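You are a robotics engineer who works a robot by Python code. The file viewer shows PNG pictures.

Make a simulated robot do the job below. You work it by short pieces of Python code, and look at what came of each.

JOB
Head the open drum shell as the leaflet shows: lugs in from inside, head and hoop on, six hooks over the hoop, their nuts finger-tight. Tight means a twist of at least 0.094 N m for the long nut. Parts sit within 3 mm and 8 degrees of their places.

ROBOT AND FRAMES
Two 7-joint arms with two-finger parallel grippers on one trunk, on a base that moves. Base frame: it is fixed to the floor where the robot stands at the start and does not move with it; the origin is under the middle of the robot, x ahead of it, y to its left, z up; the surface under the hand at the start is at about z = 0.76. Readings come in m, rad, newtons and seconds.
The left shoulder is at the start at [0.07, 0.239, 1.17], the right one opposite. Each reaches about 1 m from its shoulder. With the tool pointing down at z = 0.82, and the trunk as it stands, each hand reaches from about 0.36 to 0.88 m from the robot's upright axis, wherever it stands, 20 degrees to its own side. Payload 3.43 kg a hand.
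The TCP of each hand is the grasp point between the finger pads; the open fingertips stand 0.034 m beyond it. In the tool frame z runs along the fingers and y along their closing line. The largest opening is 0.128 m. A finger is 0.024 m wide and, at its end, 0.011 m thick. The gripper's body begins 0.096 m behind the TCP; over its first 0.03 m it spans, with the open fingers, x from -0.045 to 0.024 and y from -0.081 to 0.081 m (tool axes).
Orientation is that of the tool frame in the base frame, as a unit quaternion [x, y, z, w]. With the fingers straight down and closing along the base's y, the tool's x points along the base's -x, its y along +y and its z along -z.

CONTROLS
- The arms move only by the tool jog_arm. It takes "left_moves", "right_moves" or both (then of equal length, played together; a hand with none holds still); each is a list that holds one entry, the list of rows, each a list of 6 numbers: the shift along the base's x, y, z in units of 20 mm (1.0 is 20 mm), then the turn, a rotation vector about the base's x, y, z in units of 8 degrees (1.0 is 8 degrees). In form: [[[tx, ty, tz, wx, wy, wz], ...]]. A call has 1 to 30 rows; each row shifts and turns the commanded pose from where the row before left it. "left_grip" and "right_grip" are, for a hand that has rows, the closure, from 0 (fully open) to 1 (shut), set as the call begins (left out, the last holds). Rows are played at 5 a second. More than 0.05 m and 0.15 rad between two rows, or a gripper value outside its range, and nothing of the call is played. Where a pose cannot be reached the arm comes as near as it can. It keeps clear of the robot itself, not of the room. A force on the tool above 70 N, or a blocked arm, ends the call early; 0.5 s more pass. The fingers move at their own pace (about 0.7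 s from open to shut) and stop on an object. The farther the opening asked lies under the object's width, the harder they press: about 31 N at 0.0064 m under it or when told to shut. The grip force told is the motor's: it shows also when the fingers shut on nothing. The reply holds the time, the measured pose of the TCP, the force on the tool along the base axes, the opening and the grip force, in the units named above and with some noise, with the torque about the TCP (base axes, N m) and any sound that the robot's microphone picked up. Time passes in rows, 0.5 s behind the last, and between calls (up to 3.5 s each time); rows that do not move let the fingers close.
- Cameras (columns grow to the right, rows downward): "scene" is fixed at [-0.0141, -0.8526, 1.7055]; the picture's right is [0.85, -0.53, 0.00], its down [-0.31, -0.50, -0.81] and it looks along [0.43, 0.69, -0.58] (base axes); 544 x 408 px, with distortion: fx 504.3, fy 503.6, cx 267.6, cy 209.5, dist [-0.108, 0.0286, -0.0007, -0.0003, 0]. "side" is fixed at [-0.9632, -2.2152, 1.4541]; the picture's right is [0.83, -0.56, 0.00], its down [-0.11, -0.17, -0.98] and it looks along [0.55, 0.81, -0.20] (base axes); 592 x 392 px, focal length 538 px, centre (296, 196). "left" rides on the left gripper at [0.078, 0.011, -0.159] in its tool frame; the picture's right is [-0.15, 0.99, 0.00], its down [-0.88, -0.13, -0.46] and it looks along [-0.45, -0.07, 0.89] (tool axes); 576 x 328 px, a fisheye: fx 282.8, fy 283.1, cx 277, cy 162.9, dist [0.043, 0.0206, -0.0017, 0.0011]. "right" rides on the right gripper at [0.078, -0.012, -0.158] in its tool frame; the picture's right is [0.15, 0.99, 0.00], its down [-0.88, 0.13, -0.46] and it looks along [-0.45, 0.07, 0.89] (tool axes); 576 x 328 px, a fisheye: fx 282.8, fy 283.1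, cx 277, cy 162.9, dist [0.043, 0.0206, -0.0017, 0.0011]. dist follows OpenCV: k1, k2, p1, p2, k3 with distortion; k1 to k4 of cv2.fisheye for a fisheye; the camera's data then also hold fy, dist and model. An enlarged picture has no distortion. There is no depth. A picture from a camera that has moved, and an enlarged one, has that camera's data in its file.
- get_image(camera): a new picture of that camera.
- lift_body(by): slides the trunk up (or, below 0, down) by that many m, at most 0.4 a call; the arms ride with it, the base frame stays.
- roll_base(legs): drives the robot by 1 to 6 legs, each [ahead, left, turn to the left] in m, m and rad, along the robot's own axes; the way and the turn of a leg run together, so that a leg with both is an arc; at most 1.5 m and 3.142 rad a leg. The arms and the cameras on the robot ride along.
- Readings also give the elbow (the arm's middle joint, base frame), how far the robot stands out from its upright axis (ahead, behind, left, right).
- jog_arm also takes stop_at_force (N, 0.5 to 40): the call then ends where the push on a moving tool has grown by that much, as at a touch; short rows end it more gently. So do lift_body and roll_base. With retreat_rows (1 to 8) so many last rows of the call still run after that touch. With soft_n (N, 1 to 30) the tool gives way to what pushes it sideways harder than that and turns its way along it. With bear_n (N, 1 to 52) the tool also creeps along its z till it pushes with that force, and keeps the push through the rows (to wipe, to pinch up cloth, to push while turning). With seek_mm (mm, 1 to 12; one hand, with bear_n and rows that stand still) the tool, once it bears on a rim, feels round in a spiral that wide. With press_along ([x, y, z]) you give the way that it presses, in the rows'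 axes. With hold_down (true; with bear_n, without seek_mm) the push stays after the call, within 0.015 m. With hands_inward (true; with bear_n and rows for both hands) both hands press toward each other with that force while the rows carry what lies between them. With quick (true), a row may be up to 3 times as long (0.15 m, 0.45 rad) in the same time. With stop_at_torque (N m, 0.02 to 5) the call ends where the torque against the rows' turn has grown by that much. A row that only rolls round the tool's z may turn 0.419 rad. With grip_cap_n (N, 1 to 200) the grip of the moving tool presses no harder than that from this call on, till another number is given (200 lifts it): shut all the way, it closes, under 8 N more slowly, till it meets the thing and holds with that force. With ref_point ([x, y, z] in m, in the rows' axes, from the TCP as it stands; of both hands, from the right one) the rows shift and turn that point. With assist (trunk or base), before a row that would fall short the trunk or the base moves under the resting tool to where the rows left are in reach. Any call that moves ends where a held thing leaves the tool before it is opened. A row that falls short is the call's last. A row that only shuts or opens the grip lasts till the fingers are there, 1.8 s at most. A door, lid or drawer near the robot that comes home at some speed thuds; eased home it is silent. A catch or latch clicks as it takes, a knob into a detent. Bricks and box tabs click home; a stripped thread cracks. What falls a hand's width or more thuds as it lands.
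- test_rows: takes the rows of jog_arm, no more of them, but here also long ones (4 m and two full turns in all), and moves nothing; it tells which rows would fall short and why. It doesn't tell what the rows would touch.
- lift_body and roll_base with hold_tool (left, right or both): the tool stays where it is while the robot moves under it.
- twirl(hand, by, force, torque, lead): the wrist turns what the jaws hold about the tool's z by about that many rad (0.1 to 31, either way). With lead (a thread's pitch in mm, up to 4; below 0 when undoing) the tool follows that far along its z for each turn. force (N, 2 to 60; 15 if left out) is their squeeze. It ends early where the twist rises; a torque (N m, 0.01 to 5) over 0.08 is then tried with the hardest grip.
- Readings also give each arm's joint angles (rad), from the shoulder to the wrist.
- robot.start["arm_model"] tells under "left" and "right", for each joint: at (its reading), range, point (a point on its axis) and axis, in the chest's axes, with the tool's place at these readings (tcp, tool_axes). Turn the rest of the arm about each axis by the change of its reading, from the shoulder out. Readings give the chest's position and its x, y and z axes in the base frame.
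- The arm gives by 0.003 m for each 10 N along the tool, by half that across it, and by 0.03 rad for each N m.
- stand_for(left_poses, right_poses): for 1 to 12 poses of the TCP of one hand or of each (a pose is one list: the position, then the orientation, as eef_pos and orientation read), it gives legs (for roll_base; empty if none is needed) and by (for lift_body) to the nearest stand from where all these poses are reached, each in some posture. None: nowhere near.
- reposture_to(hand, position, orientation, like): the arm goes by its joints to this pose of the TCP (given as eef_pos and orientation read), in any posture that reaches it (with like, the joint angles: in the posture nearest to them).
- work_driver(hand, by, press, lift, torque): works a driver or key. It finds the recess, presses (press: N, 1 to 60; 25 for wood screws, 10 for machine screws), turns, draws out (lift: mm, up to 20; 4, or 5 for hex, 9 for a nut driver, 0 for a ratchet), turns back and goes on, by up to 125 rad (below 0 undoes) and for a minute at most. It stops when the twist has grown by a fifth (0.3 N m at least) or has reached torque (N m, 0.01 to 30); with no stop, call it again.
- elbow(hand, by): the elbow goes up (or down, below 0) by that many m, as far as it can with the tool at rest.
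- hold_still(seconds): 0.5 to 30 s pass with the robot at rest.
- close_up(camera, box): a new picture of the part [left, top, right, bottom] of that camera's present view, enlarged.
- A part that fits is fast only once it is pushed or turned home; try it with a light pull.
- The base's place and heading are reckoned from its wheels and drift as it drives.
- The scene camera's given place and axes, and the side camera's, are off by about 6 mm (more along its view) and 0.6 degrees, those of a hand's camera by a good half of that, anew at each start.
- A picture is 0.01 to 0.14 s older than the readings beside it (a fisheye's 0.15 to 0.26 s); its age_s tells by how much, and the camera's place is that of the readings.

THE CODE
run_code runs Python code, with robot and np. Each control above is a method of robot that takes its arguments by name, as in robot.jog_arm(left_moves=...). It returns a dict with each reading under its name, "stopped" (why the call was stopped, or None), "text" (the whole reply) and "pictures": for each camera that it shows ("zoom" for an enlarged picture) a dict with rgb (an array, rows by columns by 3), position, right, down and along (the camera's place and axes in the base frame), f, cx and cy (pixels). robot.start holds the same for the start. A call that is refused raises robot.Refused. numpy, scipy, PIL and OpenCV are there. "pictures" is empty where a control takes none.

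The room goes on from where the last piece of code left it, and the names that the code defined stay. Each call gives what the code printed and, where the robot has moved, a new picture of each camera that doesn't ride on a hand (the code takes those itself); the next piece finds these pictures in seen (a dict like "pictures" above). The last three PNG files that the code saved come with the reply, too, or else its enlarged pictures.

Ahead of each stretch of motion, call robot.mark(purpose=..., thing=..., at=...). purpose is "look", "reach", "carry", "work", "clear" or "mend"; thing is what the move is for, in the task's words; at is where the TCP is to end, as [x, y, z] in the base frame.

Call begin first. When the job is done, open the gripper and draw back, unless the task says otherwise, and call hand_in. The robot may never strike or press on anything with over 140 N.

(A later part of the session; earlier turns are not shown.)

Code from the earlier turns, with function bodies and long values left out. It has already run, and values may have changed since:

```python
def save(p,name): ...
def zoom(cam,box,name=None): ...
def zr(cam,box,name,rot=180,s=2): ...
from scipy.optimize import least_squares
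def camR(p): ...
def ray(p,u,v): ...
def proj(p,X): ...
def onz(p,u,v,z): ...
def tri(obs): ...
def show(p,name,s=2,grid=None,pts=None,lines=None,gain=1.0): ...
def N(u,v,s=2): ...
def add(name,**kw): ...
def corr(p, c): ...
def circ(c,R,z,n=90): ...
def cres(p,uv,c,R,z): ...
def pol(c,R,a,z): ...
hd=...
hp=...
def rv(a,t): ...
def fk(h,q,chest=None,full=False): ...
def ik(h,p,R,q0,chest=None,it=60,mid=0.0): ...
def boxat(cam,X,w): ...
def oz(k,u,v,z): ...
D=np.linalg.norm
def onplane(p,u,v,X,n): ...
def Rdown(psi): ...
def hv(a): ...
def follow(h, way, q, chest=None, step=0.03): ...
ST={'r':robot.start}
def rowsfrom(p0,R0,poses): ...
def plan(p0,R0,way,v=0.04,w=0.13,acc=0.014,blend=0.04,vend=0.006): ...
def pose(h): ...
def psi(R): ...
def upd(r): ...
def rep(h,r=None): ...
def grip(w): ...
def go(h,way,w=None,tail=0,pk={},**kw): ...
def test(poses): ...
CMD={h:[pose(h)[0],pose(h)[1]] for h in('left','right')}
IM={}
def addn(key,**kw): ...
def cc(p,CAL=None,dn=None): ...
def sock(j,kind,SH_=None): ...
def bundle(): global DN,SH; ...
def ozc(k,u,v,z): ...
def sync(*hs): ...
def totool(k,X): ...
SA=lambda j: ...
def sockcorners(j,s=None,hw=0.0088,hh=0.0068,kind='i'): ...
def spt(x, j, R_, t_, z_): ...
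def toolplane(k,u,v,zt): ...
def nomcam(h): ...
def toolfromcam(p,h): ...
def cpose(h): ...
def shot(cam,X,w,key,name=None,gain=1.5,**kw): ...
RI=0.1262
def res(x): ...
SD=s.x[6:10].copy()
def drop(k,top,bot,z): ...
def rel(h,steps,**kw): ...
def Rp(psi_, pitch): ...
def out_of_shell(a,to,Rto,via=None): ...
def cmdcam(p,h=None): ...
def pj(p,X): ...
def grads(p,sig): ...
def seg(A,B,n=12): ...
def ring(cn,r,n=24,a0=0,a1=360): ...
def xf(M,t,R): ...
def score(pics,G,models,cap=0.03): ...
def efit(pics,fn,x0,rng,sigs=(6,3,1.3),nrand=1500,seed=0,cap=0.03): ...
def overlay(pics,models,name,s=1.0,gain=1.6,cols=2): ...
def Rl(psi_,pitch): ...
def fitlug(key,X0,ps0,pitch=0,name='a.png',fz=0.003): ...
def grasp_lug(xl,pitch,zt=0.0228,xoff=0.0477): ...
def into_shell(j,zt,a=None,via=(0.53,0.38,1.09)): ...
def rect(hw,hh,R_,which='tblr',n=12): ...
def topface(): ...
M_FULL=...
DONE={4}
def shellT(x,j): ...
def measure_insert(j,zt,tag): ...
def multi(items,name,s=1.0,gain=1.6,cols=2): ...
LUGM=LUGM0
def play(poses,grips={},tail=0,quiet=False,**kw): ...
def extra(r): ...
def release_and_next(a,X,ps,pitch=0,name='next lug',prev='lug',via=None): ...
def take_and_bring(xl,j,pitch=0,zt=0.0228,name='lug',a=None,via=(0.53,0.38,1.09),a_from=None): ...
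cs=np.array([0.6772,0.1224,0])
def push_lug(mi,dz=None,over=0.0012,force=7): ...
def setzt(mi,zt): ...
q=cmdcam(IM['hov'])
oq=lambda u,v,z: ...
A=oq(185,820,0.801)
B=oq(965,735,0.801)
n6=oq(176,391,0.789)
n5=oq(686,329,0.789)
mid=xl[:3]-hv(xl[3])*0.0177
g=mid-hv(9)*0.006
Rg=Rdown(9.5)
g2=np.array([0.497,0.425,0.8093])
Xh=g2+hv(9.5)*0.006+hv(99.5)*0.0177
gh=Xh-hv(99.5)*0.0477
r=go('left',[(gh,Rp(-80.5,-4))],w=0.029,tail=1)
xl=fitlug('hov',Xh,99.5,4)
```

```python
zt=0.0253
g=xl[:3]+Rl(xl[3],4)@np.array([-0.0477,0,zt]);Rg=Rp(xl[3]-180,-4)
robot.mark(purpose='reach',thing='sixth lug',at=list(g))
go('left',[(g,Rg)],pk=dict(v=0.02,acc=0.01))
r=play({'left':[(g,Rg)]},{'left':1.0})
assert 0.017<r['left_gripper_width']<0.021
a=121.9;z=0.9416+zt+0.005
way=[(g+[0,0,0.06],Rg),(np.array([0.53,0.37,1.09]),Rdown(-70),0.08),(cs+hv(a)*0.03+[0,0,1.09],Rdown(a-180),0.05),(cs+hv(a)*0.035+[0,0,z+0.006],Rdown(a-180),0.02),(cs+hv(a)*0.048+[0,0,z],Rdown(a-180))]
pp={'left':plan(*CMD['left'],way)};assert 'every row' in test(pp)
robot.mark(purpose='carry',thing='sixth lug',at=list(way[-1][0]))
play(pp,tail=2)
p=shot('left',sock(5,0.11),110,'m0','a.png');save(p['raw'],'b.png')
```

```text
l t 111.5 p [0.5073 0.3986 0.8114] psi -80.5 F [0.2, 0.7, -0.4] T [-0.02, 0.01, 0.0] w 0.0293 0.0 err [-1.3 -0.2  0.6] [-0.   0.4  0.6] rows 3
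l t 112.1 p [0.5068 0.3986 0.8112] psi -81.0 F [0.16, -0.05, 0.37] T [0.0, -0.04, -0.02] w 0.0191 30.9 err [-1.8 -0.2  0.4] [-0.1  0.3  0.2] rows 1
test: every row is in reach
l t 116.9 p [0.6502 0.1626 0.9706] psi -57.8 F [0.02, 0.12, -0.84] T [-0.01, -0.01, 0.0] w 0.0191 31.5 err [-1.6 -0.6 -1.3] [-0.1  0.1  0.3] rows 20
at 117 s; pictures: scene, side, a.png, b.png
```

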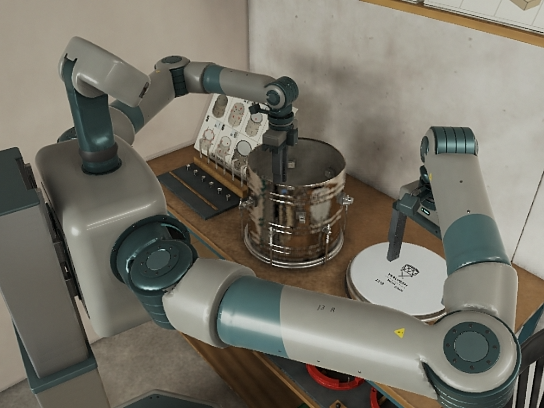

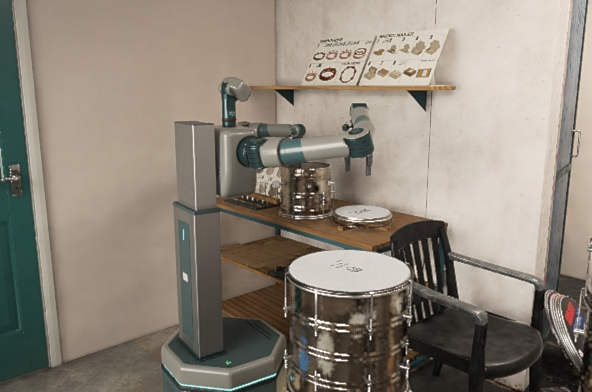

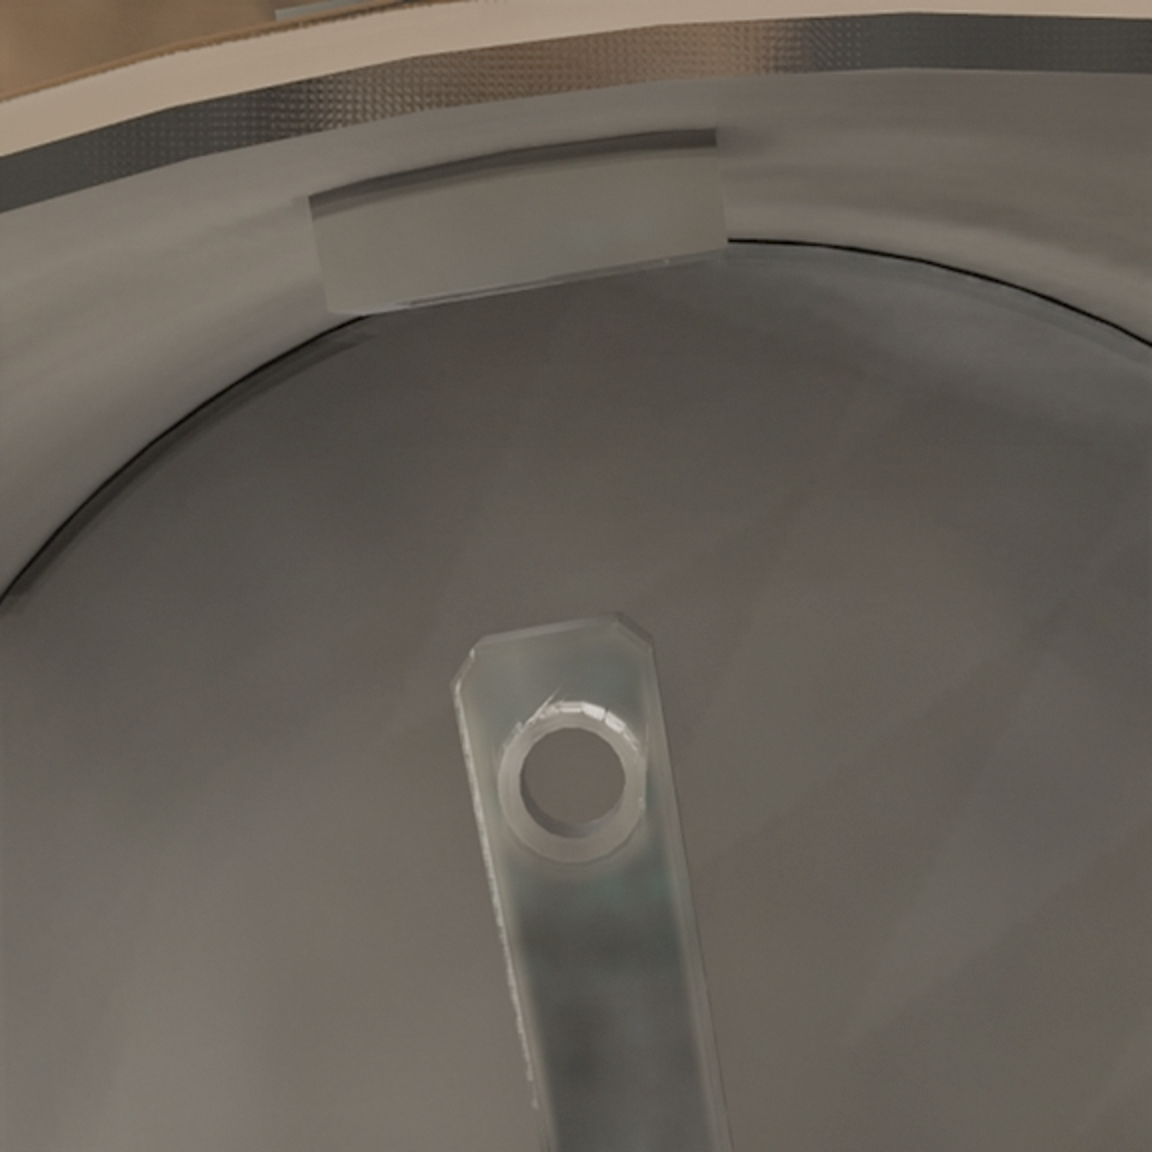

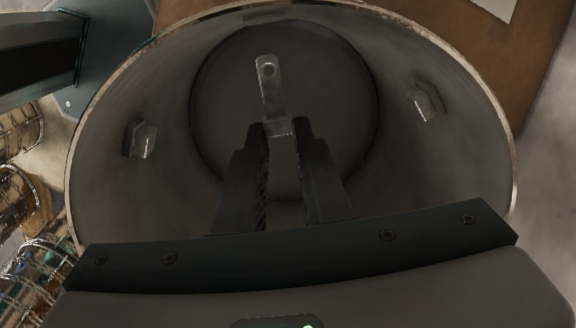

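```python
js=[5,4,0];pics=[cmdcam(shot('left',sock(k,'i'),60,'m'+str(k))) for k in js]
Ms=[np.r_[rect(SD[2],SD[3],RI,'t',20),topface(),topface()],M_FULL,M_FULL]
fn=lambda x:[xf(M,*shellT(x,k)) for M,k in zip(Ms,js)]
x0=np.r_[cs[:2],0.9416,np.radians(181.9),0,0]
x,s=efit(pics,lambda y:fn(np.r_[y,0,0]),x0[:4],[.003,.003,.002,.008],sigs=(9,4,2),nrand=1500,cap=0.01)
t,R=CMD['left'];q=cmdcam(shot('left',t+R@[0.04,0,zt],80,'mL'));F=np.diag([1.,-1,-1])
fl=lambda y:[xf(LUGM,t+R@np.array([y[0],y[1],y[3]]),R@F@Rl(y[2],0))]
y,s2=efit([q],lambda y:fl(np.r_[y,zt]),[0.0477,0,0],[.004,.002,2],nrand=500,cap=0.01);y=np.r_[y,zt]
overlay(pics+[q],fn(np.r_[x,0,0])+fl(y),'a.png',s=0.9,gain=2)
print(x[:3],np.degrees(x[3]),s,y,s2)
tj,Rj=shellT(np.r_[x,0,0],5);Xs=R.T@(tj+Rj@[RI,0,0]-t);ax=R.T@Rj[:,0];print(Xs*1000,ax)
```

```text
[0.6774 0.1234 0.9422] 181.5245847121099 1.8276826828516535 [ 0.0483 -0.0009  1.0795  0.0253] 1.8606847774430153
[78.9304  1.5657 29.6859] [1.     0.0066 0.    ]
at 117 s; pictures: a.png
```

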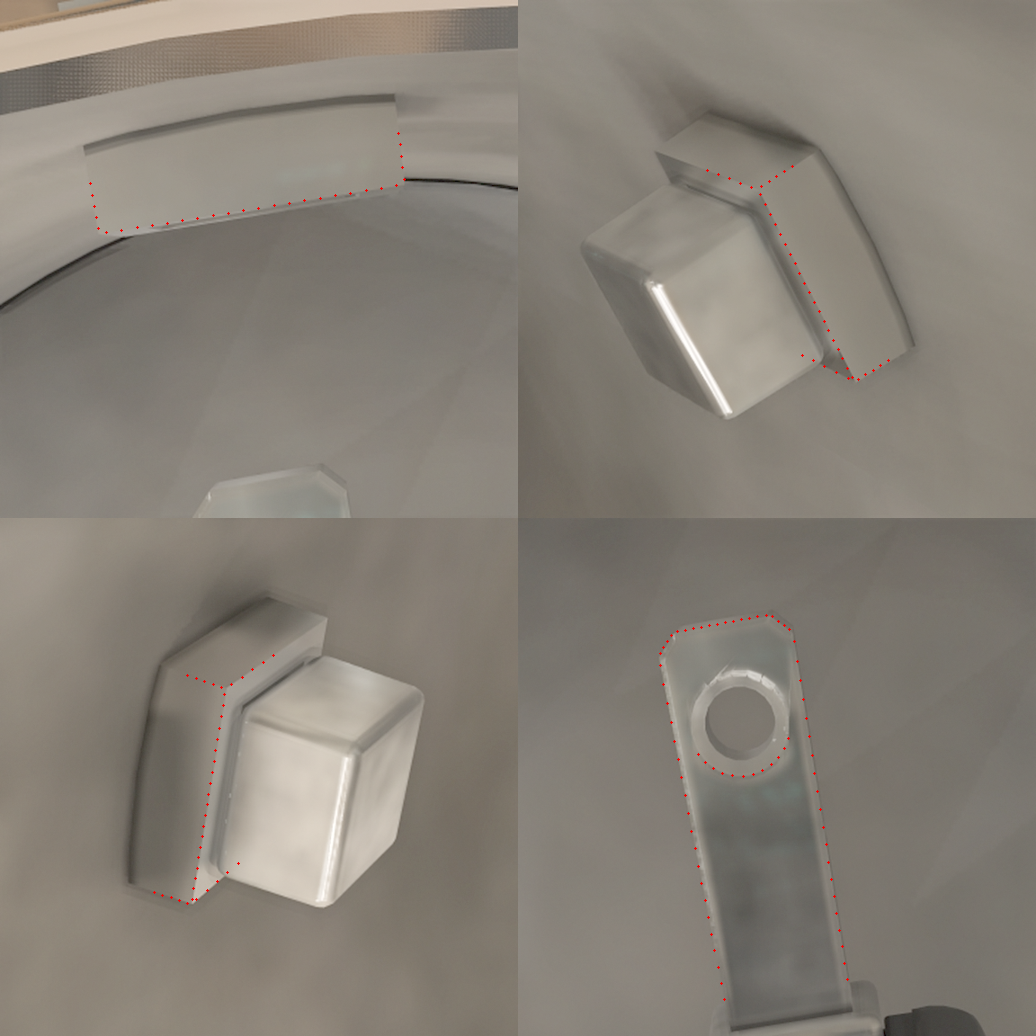

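```python
t,R=CMD['left'];pn=psi(R)-1.46;Rn=Rdown(pn);u=hv(pn+180+1.08)
pe=t+R@Xs-Rn@np.array([y[0]+0.0099,y[1]-0.0002,0]);pe[2]=t[2]
ss=[-0.016,-0.011,-0.006,-0.002,0.0,0.002,0.004,0.008,0.013,0.018,0.023,0.028,0.033,0.038,0.041,0.043,0.0446,0.0446]
robot.mark(purpose='carry',thing='sixth lug',at=list(pe+u*0.0432))
r=play({'left':[(pe+u*s,Rn) for s in ss]},stop_at_force=7)
print('depth',(pose('left')[0]-pe)@u)
multi([shot('left',sock(5,0.15),90,'l9')],'a.png')
```

```text
l t 120.7 p [0.6178 0.2165 0.9722] psi -59.1 F [0.7, -5.9, -2.3] T [-0.19, 0.0, -0.01] w 0.0191 30.9 err [-0.8 -2.9  0.3] [-0.3  0.2  0.5] rows 18
depth 0.04250966178791516
at 121 s; pictures: scene, side, a.png
```

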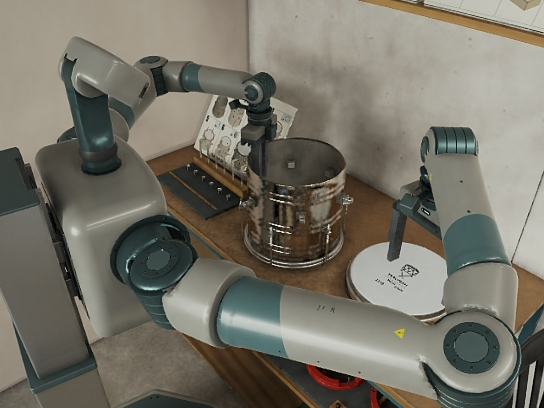

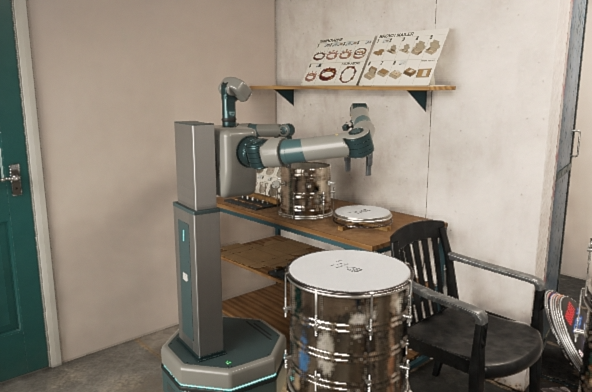

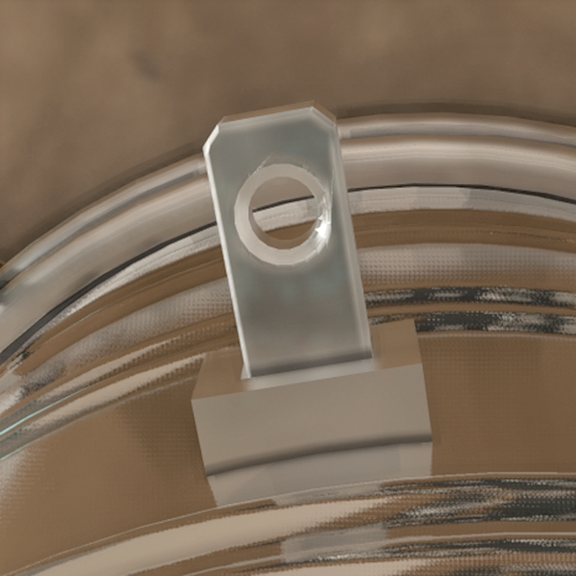

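```python
DONE.add(5)
robot.mark(purpose='clear',thing='sixth lug',at=list(CMD['left'][0]-hv(122)*0.05+[0,0,0.115]))
p0,R0=CMD['left'];play({'left':[(p0-hv(122)*0.002,R0)]},{'left':grip(0.029)},quiet=True)
p0,R0=CMD['left']
go('left',[(p0-hv(122)*0.022+[0,0,0.012],R0,0.012),(np.r_[(p0-hv(122)*0.055)[:2],1.09],R0)],quiet=True)
# head and hoop in the present frame
hq={k:cc(IM[k]) for k in('scene_head','side_head')}
def cfit(pts,x0): 
    s=least_squares(lambda x:[cres(hq[k],N(*uv),x[:2],x[2],x[3]) for k,uv in pts],x0,diff_step=1e-4);return s.x
print(cfit(hd,[0.776,-0.233,0.135,0.829]),cfit(fl_:=[('scene_head',x) for x in [(132,340),(190,470),(330,578),(600,640),(800,603),(915,490)]]+[('side_head',x) for x in [(105,405),(200,468),(400,506),(650,515),(900,490),(1040,420)]],[0.776,-0.233,0.143,0.814]),cfit(hp,[0.776,-0.233,0.146,0.786]))
hc=np.array([0.7765,-0.231,0]);B=135
def pair(cn,b,rad,z): return {'left':(np.r_[(cn+hv(b)*rad)[:2],z],Rdown(b-180)),'right':(np.r_[(cn-hv(b)*rad)[:2],z],Rdown(b))}
H=pair(hc,B,0.162,0.885);G_=pair(hc,B,0.166,0.808);T=pair(cs,122,0.146,1.075)
test({'left':plan(*CMD['left'],[(np.r_[H['left'][0][:2],1.09],H['left'][1]),G_['left'],(np.r_[H['left'][0][:2],1.09],H['left'][1]),T['left']]),'right':plan(*CMD['right'],[(H['right'][0]+[0,0,.1],H['right'][1]),G_['right'],(np.r_[H['right'][0][:2],1.09],H['right'][1]),T['right']])})
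multi([shot('scene',[0.677,0.12,0.95],130,'t0')],'a.png',s=2)
```

```text
[ 0.7792 -0.2311  0.1347  0.8256] [ 0.7788 -0.2304  0.1428  0.8106] [ 0.7794 -0.23    0.1465  0.783 ]
test: right hand would fall short: row 4, 5, 6, 7, 8, 9, 10, 11, 12, 13, 14, 15, 16, 17, 18, 19, 20 (row 4: joint 7 at its end (1 is at the shoulder); short by 0.027 m and 0.175 rad; another posture of the arm reaches the last pose; with assist the robot looks for a place from which the rows are in reach)
at 123 s; pictures: scene, side, a.png
```

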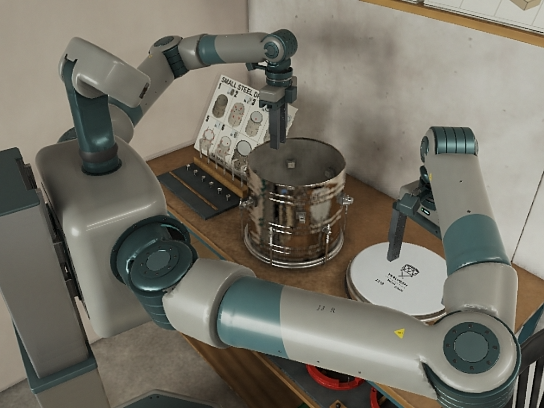

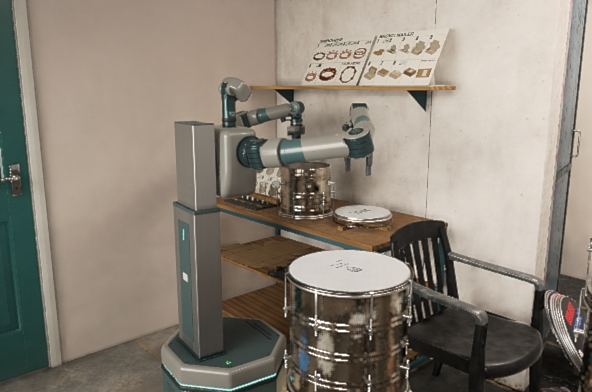

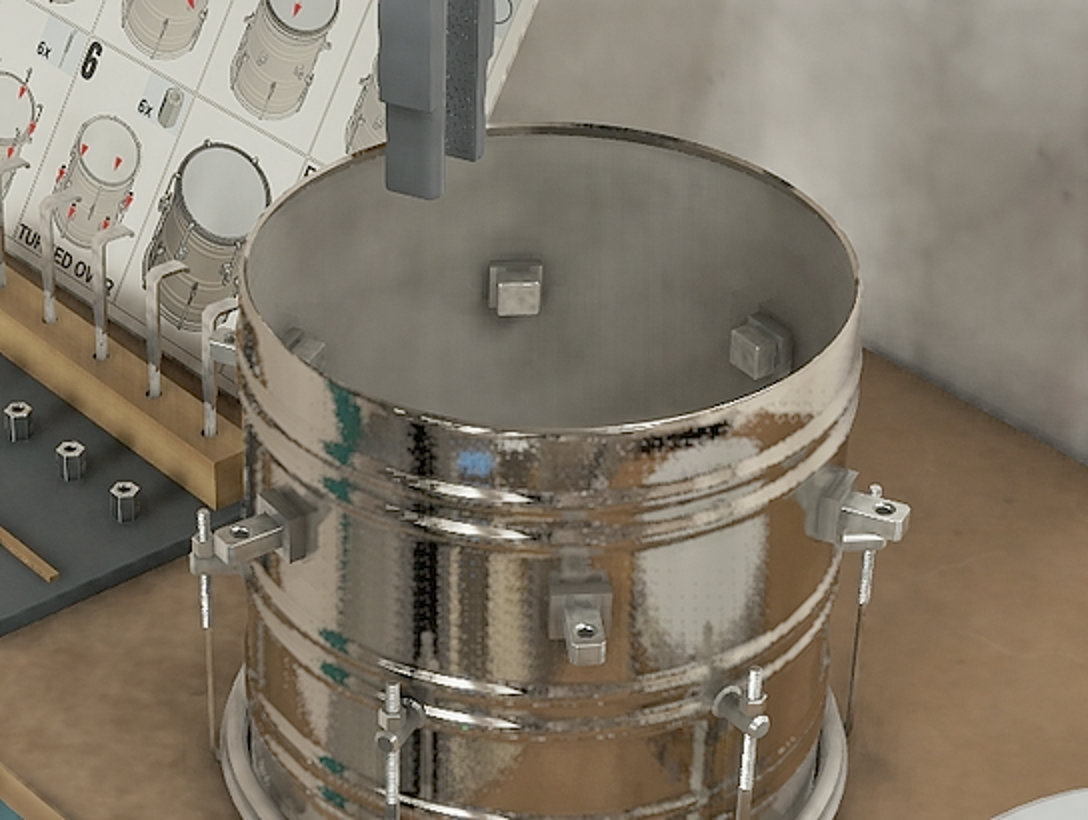

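```python
hc=np.array([0.7778,-0.2287,0])
def pair(cn,b,rad,z): return {'left':(np.r_[(cn+hv(b)*rad)[:2],z],Rdown(b-180)),'right':(np.r_[(cn-hv(b)*rad)[:2],z],Rdown(b-180))}
H=pair(hc,B,0.160,0.885);G_=pair(hc,B,0.166,0.808);T=pair(cs,122,0.146,1.075)
t_=test({'left':plan(*CMD['left'],[(np.r_[H['left'][0][:2],1.09],H['left'][1]),G_['left'],(np.r_[H['left'][0][:2],1.09],H['left'][1]),T['left']]),'right':plan(*CMD['right'],[(H['right'][0]+[0,0,.1],H['right'][1]),G_['right'],(np.r_[H['right'][0][:2],1.09],H['right'][1]),T['right']])})
if 'every row' in t_:
    pp={'left':plan(*CMD['left'],[(np.r_[H['left'][0][:2]+[0,-0.005],1.09],H['left'][1],0.05),H['left']]),'right':plan(*CMD['right'],[(H['right'][0]+[-0.02,0,.09],H['right'][1],0.08),H['right']])}
    print([len(x) for x in pp.values()])
    for p_,R_ in pp['left']: print(p_.round(3),round(D((p_-cs)[:2]),3))
```

```text
test: every row is in reach
[15, 13]
[0.65  0.157 1.09 ] 0.044
[0.651 0.13  1.09 ] 0.027
[0.653 0.093 1.09 ] 0.038
[0.655 0.055 1.09 ] 0.071
[0.657 0.017 1.09 ] 0.108
[ 0.659 -0.021  1.09 ] 0.145
[ 0.661 -0.06   1.09 ] 0.183
[ 0.663 -0.097  1.085] 0.22
[ 0.665 -0.118  1.055] 0.241
[ 0.665 -0.119  1.017] 0.242
[ 0.665 -0.118  0.979] 0.241
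[ 0.665 -0.117  0.943] 0.24
[ 0.665 -0.116  0.914] 0.239
[ 0.665 -0.116  0.895] 0.239
[ 0.665 -0.116  0.885] 0.238
at 123 s; pictures: scene, side
```

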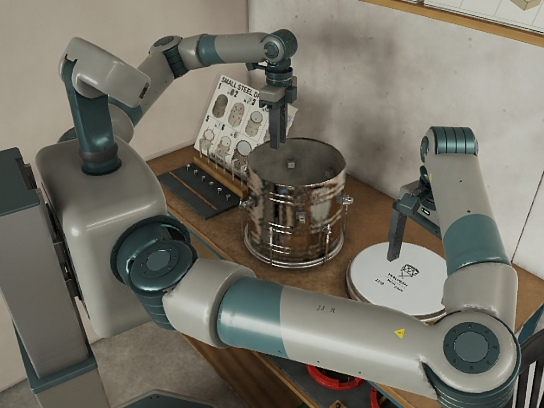

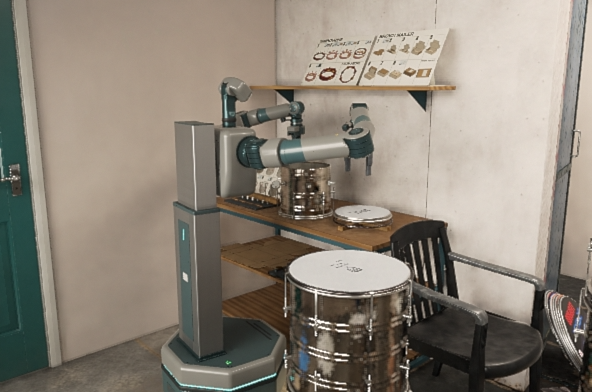

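```python
B=140
H=pair(hc,B,0.160,0.885);G_=pair(hc,B,0.163,0.808)
t_=test({'left':plan(*CMD['left'],[(np.r_[H['left'][0][:2],1.09],H['left'][1]),G_['left'],(np.r_[H['left'][0][:2],1.09],H['left'][1]),T['left']]),'right':plan(*CMD['right'],[(H['right'][0]+[0,0,.1],H['right'][1]),G_['right'],(np.r_[H['right'][0][:2],1.09],H['right'][1]),T['right']])})
assert 'every row' in t_
pp={'left':plan(*CMD['left'],[(np.r_[H['left'][0][:2]+[0,-0.005],1.09],H['left'][1],0.05),H['left']]),'right':plan(*CMD['right'],[(H['right'][0]+[-0.02,0,.09],H['right'][1],0.08),H['right']],v=0.033)}
robot.mark(purpose='reach',thing='head',at=list(H['left'][0]))
r=play(pp,{'left':grip(0.10),'right':grip(0.10)},tail=1)
def chest(): r=ST['r'];return np.array(r['chest position']),np.array(r['chest axes']).T
def links(h): return fk(h,ST['r'][h+'_joint angles'],chest(),True)[2]
print(links('left').round(3),links('right').round(3)[3:])
pl=shot('left',H['left'][0]-[0,0,0.07],300,'hl');pr=shot('right',H['right'][0]-[0,0,0.07],300,'hr')
RING=lambda cn,r_,z,n=180,a0=0,a1=360: ring((cn[0],cn[1],z),r_,n,a0,a1)
overlay([cmdcam(pl),cmdcam(pr)],[np.r_[RING(hc,0.1475,0.811),RING(hc,0.1505,0.783)]]*2,'a.png',s=1.3)
multi([shot('side',[0.66,-0.05,1.0],110,'t0')],'b.png',s=1.5)
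```

```text
test: every row is in reach
l t 127.8 p [ 0.6545 -0.1274  0.8855] psi -39.9 F [-0.1, 0.0, -0.4] T [0.01, 0.01, 0.02] w 0.1002 0.1 err [-0.7 -1.5  0.5] [ 0.1 -0.   0.1] rows 16
r t 127.8 p [ 0.8992 -0.3317  0.8847] psi -39.6 F [0.4, -0.1, 0.3] T [0.02, -0.02, -0.04] w 0.1002 0.1 err [-1.2 -0.2 -0.3] [-0.2 -0.2  0.4] rows 16
[[ 0.154  0.099  1.17 ]
 [ 0.153  0.175  1.17 ]
 [ 0.281  0.192  1.171]
 [ 0.583  0.198  1.168]
 [ 0.627  0.095  1.154]
 [ 0.652 -0.13   1.123]
 [ 0.652 -0.13   1.068]] [[ 0.569 -0.412  1.142]
 [ 0.681 -0.408  1.135]
 [ 0.897 -0.334  1.123]
 [ 0.898 -0.334  1.068]]
at 128 s; pictures: scene, side, a.png, b.png
```

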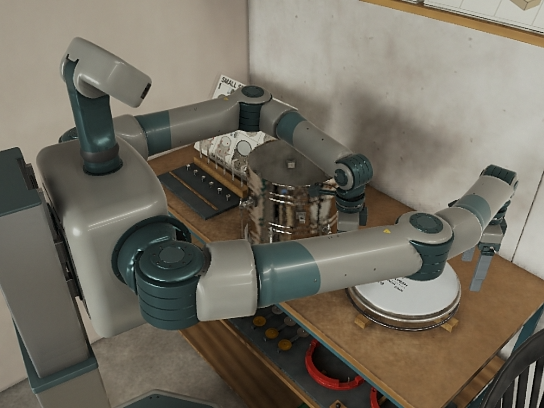

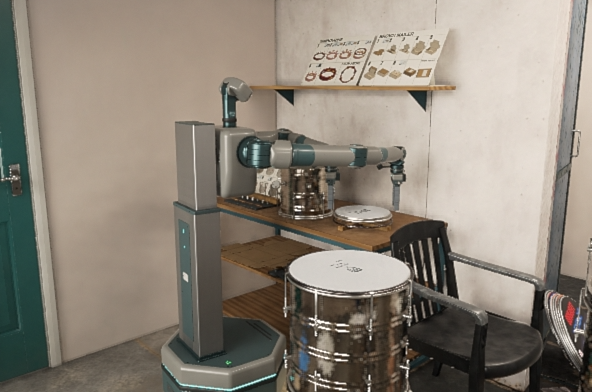

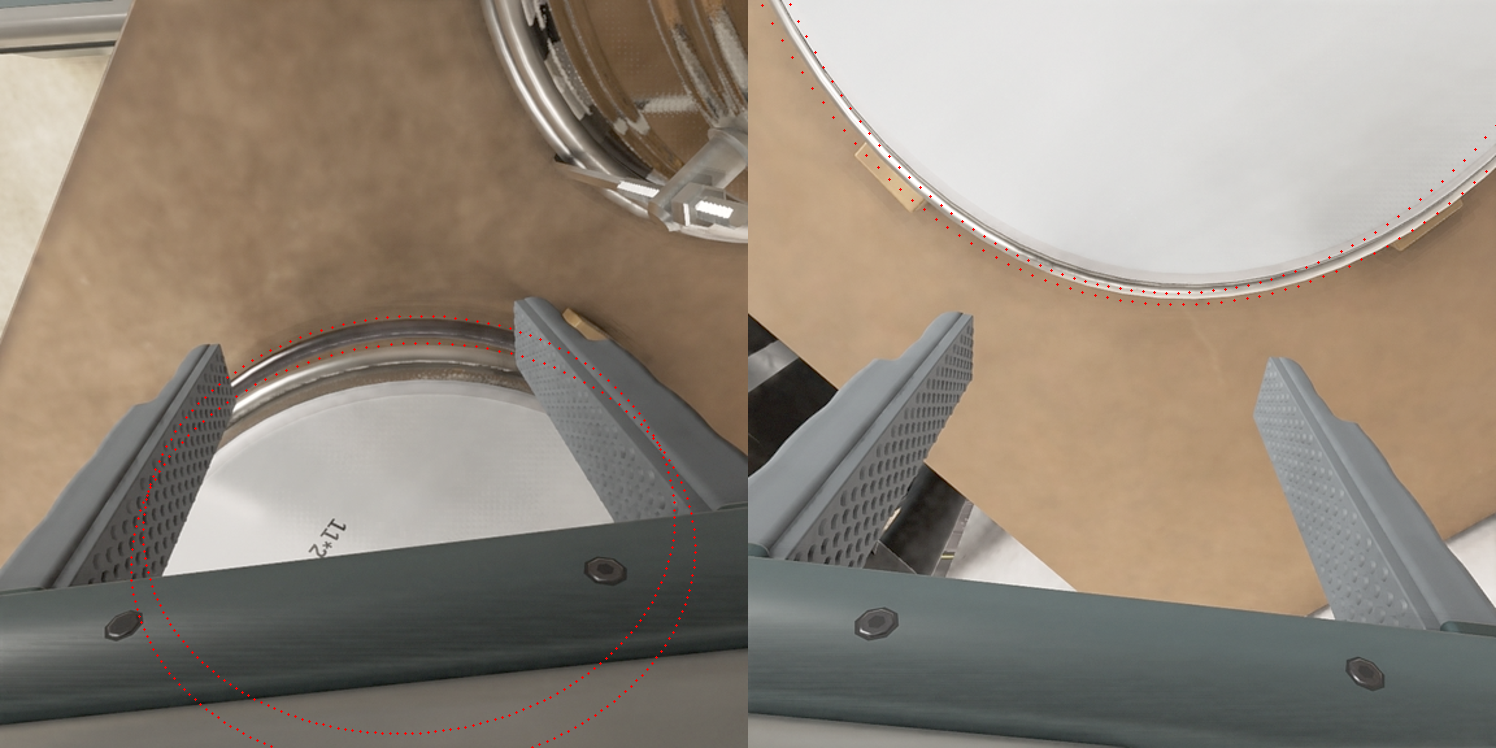

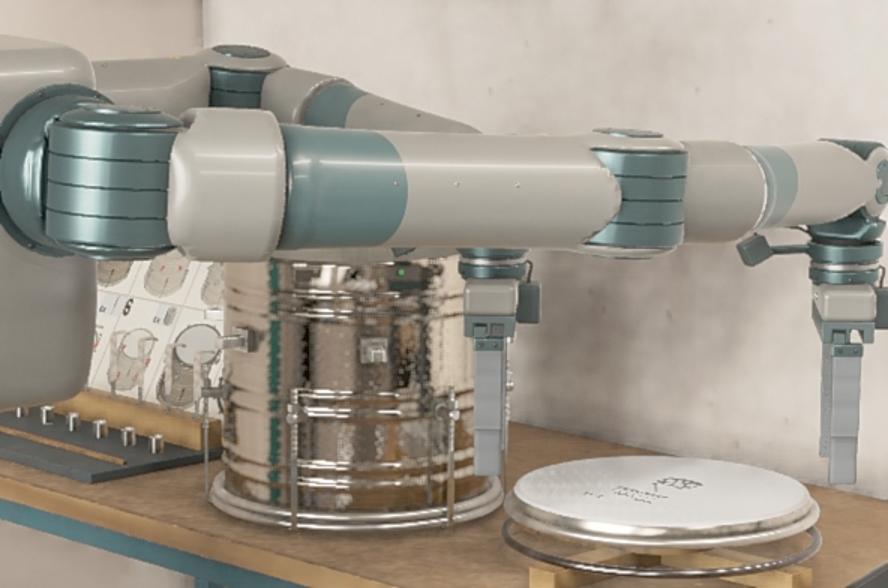

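```python
def torus_sil(p,cn,Rc,z,rt,a0,a1,n=60,side=1):
    a=np.radians(np.linspace(a0,a1,n));e=np.c_[np.cos(a),np.sin(a),0*a];C=np.array([cn[0],cn[1],z])+Rc*e;T_=np.c_[-np.sin(a),np.cos(a),0*a]
    v=C-p['position'];m=np.cross(T_,v);m/=D(m,axis=1)[:,None];m*=np.sign(np.sum(m*e,1))[:,None]*side
    return np.c_[C+rt*m,T_]
ql,qr=cmdcam(IM['hl']),cmdcam(IM['hr'])
fr=lambda x:[torus_sil(qr,x[:2],x[2],0.8112,0.0048,B+180-70,B+180+55,100)]
xr,s=efit([qr],fr,[hc[0],hc[1],0.1428],[.008,.008,.004],sigs=(3,1.5,0.8));print(xr,s)
xr2,s=efit([qr],lambda x:fr(np.r_[x,0.1428]),xr[:2],[.003,.003],sigs=(1.5,0.8));print(xr2,s)
ql=cmdcam(shot('left',hc+hv(B)*0.145+[0,0,0.8],170,'hl2'))
fl2=lambda x:[np.r_[torus_sil(ql,x[:2],0.1465,0.7835,0.004,B-24,B+32,60),torus_sil(ql,x[:2],0.1428,0.8112,0.0048,B-22,B+28,60)]]
xl_,s=efit([ql],fl2,hc[:2],[.006,.006],sigs=(3,1.5,0.8));print(xl_,s)
overlay([ql,qr],fl2(xl_)+fr(np.r_[xr2,0.1428]),'a.png',s=1.4,gain=1.2)
```

```text
[ 0.7777 -0.2248  0.142 ] 1.8288905805700306
[ 0.777  -0.2242] 1.7746163402678896
[ 0.7817 -0.2276] 1.2967092235178859
at 128 s; pictures: a.png
```

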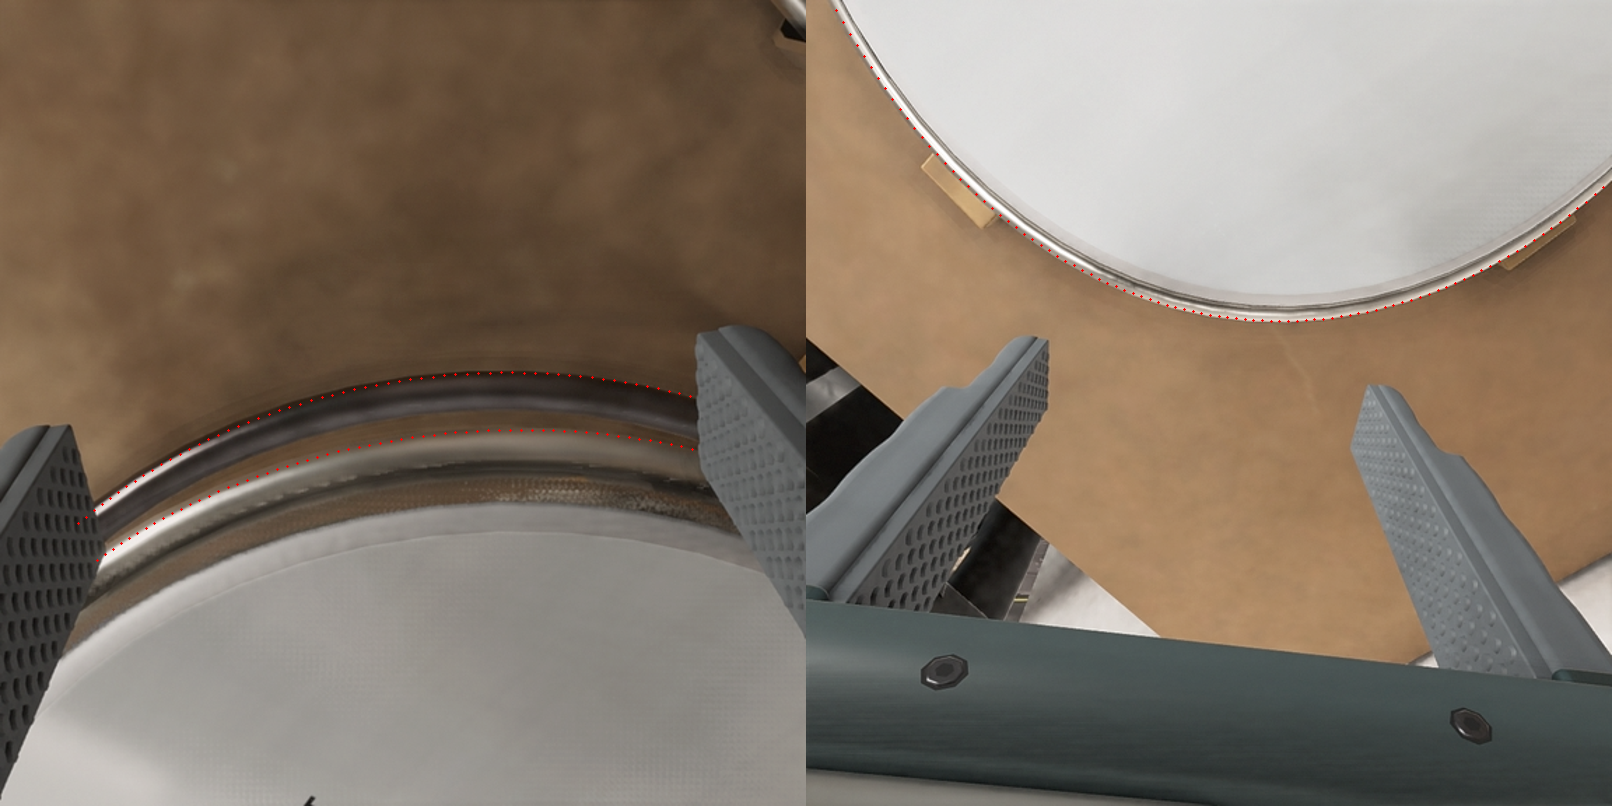

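```python
robot.mark(purpose='reach',thing='head',at=list(hc+hv(B)*0.15+[0,0,0.833]))
r=upd(robot.elbow(hand='left',by=0.09));print(r['left_elbow'],r['stopped']);rep('left')
CL={'left':np.r_[xl_,0],'right':np.r_[xr2,0]};SG={'left':1,'right':-1}
def ringpose(h,rad,z,cn=None,b=None):
    b=B if b is None else b;cn=CL[h] if cn is None else cn
    return (np.r_[(cn+SG[h]*hv(b)*rad)[:2],z],Rdown(b-180))
pp={h:plan(*CMD[h],[ringpose(h,0.158,0.836)+(0.006,),ringpose(h,0.1495,0.833)],v=0.02,acc=0.008) for h in SG}
r=play(pp,tail=3)
print(links('left').round(3)[3:])
multi([shot('left',CMD['left'][0]-[0,0,.02],220,'t0'),shot('right',CMD['right'][0]-[0,0,.02],220,'t1')],'a.png',s=1.3,gain=1.2)
```

```text
[0.5731, 0.1784, 1.2548] None
left t 129.1 p [ 0.6548 -0.1275  0.8853] psi -39.9 z [ 0.  0. -1.] F [-0.4, 0.2, -0.9] T [-0.01, 0.03, -0.01] w 0.1002 0.0 stop None
l t 130.8 p [ 0.6647 -0.1302  0.8334] psi -40.0 F [-5.03, 3.86, 1.9] T [0.02, 0.14, -0.08] w 0.1004 0.8 err [-2.4  1.3  0.4] [0.3 0.2 0. ] rows 8
r t 130.8 p [ 0.8915 -0.3253  0.8347] psi -39.9 F [4.92, -3.71, 1.24] T [-0.13, -0.11, 0.03] w 0.1001 0.6 err [-0.  -5.   1.7] [-0.3 -0.6  0.1] rows 8
[[ 0.58   0.162  1.214]
 [ 0.628  0.07   1.171]
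 [ 0.661 -0.133  1.071]
 [ 0.661 -0.133  1.016]]
at 131 s; pictures: scene, side, a.png
```

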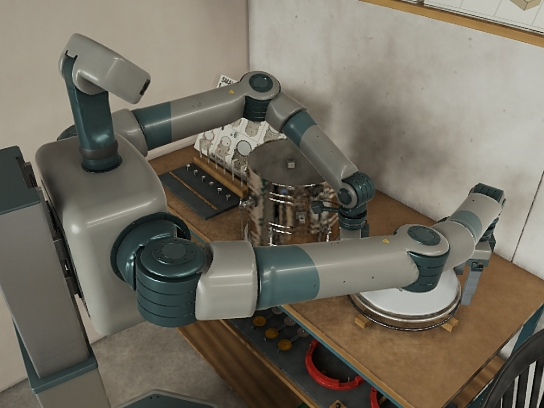

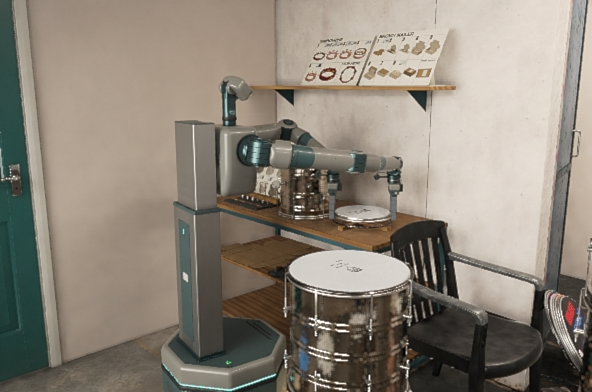

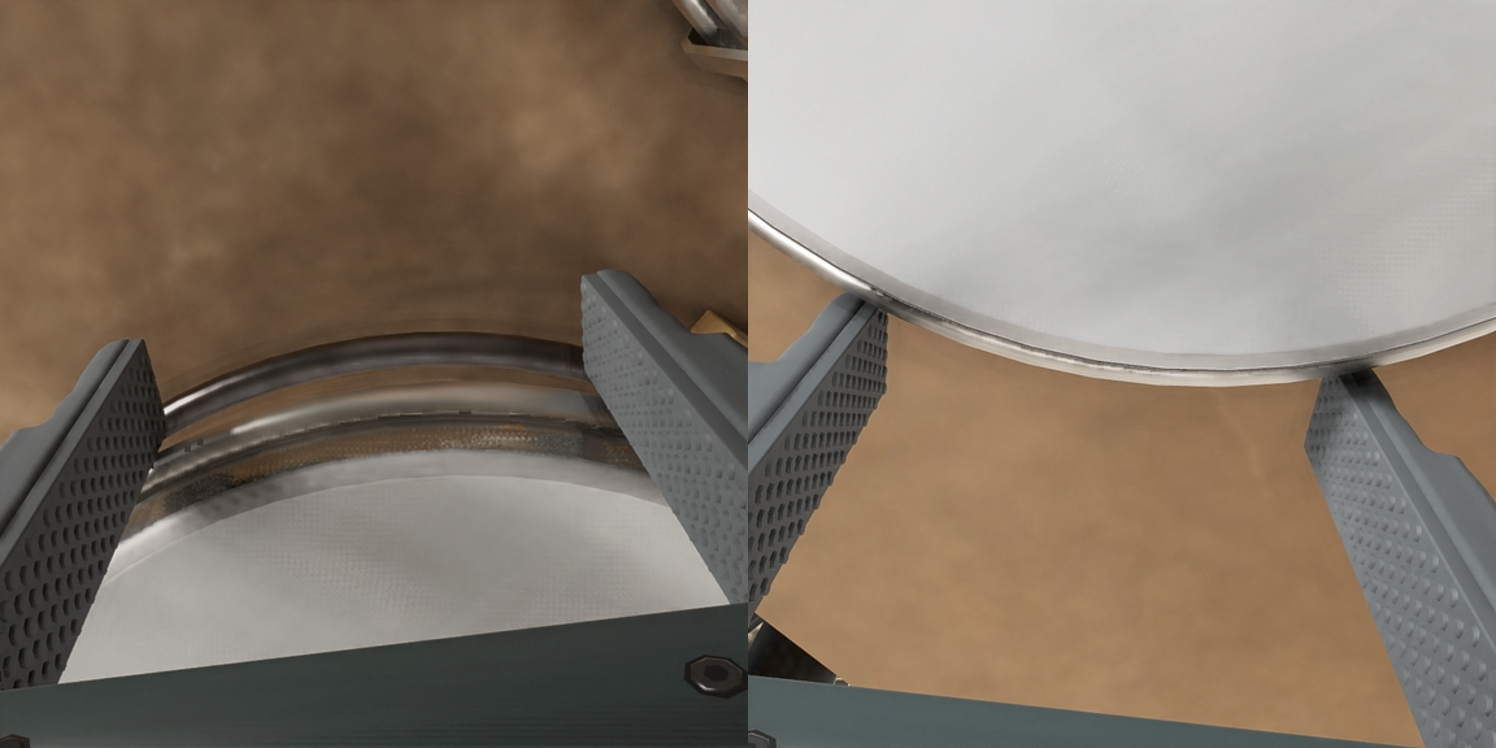

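```python
robot.mark(purpose='carry',thing='head',at=list(cs+hv(122)*0.15+[0,0,1.06]))
pp={h:[ringpose(h,0.148,0.833),ringpose(h,0.1465,0.833),ringpose(h,0.1465,0.834)]+[ringpose(h,0.1465,z) for z in(0.838,0.846,0.857,0.868,0.875,0.878)] for h in SG}
r=play(pp,tail=2)
multi([shot('side',[0.777,-0.23,0.84],80,'t0')],'a.png',s=1.6,gain=1.2)
```

```text
l t 133.1 p [ 0.663  -0.1318  0.8755] psi -39.9 F [-11.99, 10.13, -0.89] T [0.18, 0.23, -0.06] w 0.1005 1.4 err [-6.4  1.7 -2.5] [0.8 0.9 0.1] rows 11
r t 133.1 p [ 0.8921 -0.3246  0.8792] psi -39.9 F [11.34, -10.32, -0.3] T [-0.24, -0.24, 0.17] w 0.1002 0.9 err [ 2.9 -6.2  1.2] [-0.8 -0.8  0.1] rows 11
at 133 s; pictures: scene, side, a.png
```

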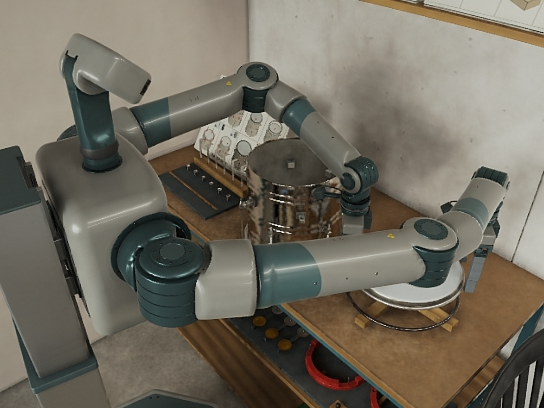

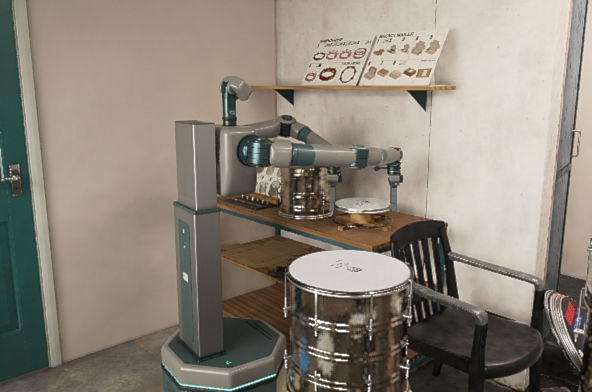

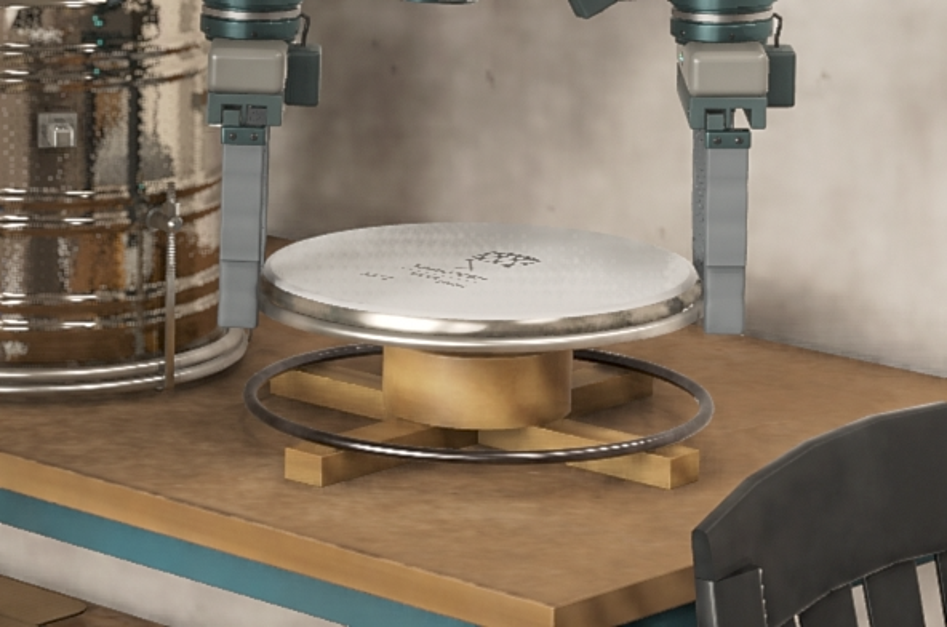

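```python
def both(way,**pk):
    """way: list of (centre xyz, beta[,blend]) for the frame midway between the hands"""
    m=(CMD['left'][0]+CMD['right'][0])/2;b0=psi(CMD['left'][1])+180;Rm=rv([0,0,1],np.radians(b0))
    ps=plan(m,Rm,[(np.array(w[0]),rv([0,0,1],np.radians(w[1])))+tuple(w[2:]) for w in way],**pk)
    return {h:[(p+R@Rm.T@(CMD[h][0]-m),R@Rm.T@CMD[h][1]) for p,R in ps] for h in SG}
m=(CMD['left'][0]+CMD['right'][0])/2
pp=both([(np.r_[m[:2],1.088],140,0.03),(np.r_[cs[:2]+[0.001,0.001],1.088],122,0.02),(np.r_[cs[:2]+[0.001,0.001],1.068],122)],v=0.026,acc=0.008)
print(len(pp['left']));assert 'every row' in test(pp)
r=play(pp,tail=2)
print(links('left').round(3)[3:],links('right').round(3)[3:])
multi([shot('side',[0.677,0.122,1.02],75,'hs')],'a.png',s=2,gain=1.2)
multi([shot('left',CMD['left'][0]-[0,0,.06],230,'t0'),shot('scene',[0.677,0.122,1.0],150,'hsc')],'b.png',s=1.4,gain=1.2)
```

```text
25
test: every row is in reach
l t 138.7 p [0.5993 0.251  1.0677] psi -57.9 F [-7.88, 14.41, -0.61] T [0.35, 0.09, -0.16] w 0.101 2.5 err [-3.   5.7 -0.3] [0.8 0.5 0.1] rows 27
r t 138.7 p [ 0.7558 -0.0038  1.068 ] psi -57.9 F [8.36, -13.72, -0.82] T [-0.38, -0.06, 0.27] w 0.1006 2.3 err [ 1.7 -5.3  0. ] [-0.9 -0.2  0.1] rows 27
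[[0.393 0.514 1.298]
 [0.476 0.439 1.307]
 [0.598 0.245 1.305]
 [0.597 0.246 1.25 ]] [[ 0.577 -0.285  1.247]
 [ 0.653 -0.205  1.268]
 [ 0.752 -0.002  1.306]
 [ 0.753 -0.003  1.251]]
at 139 s; pictures: scene, side, a.png, b.png
```

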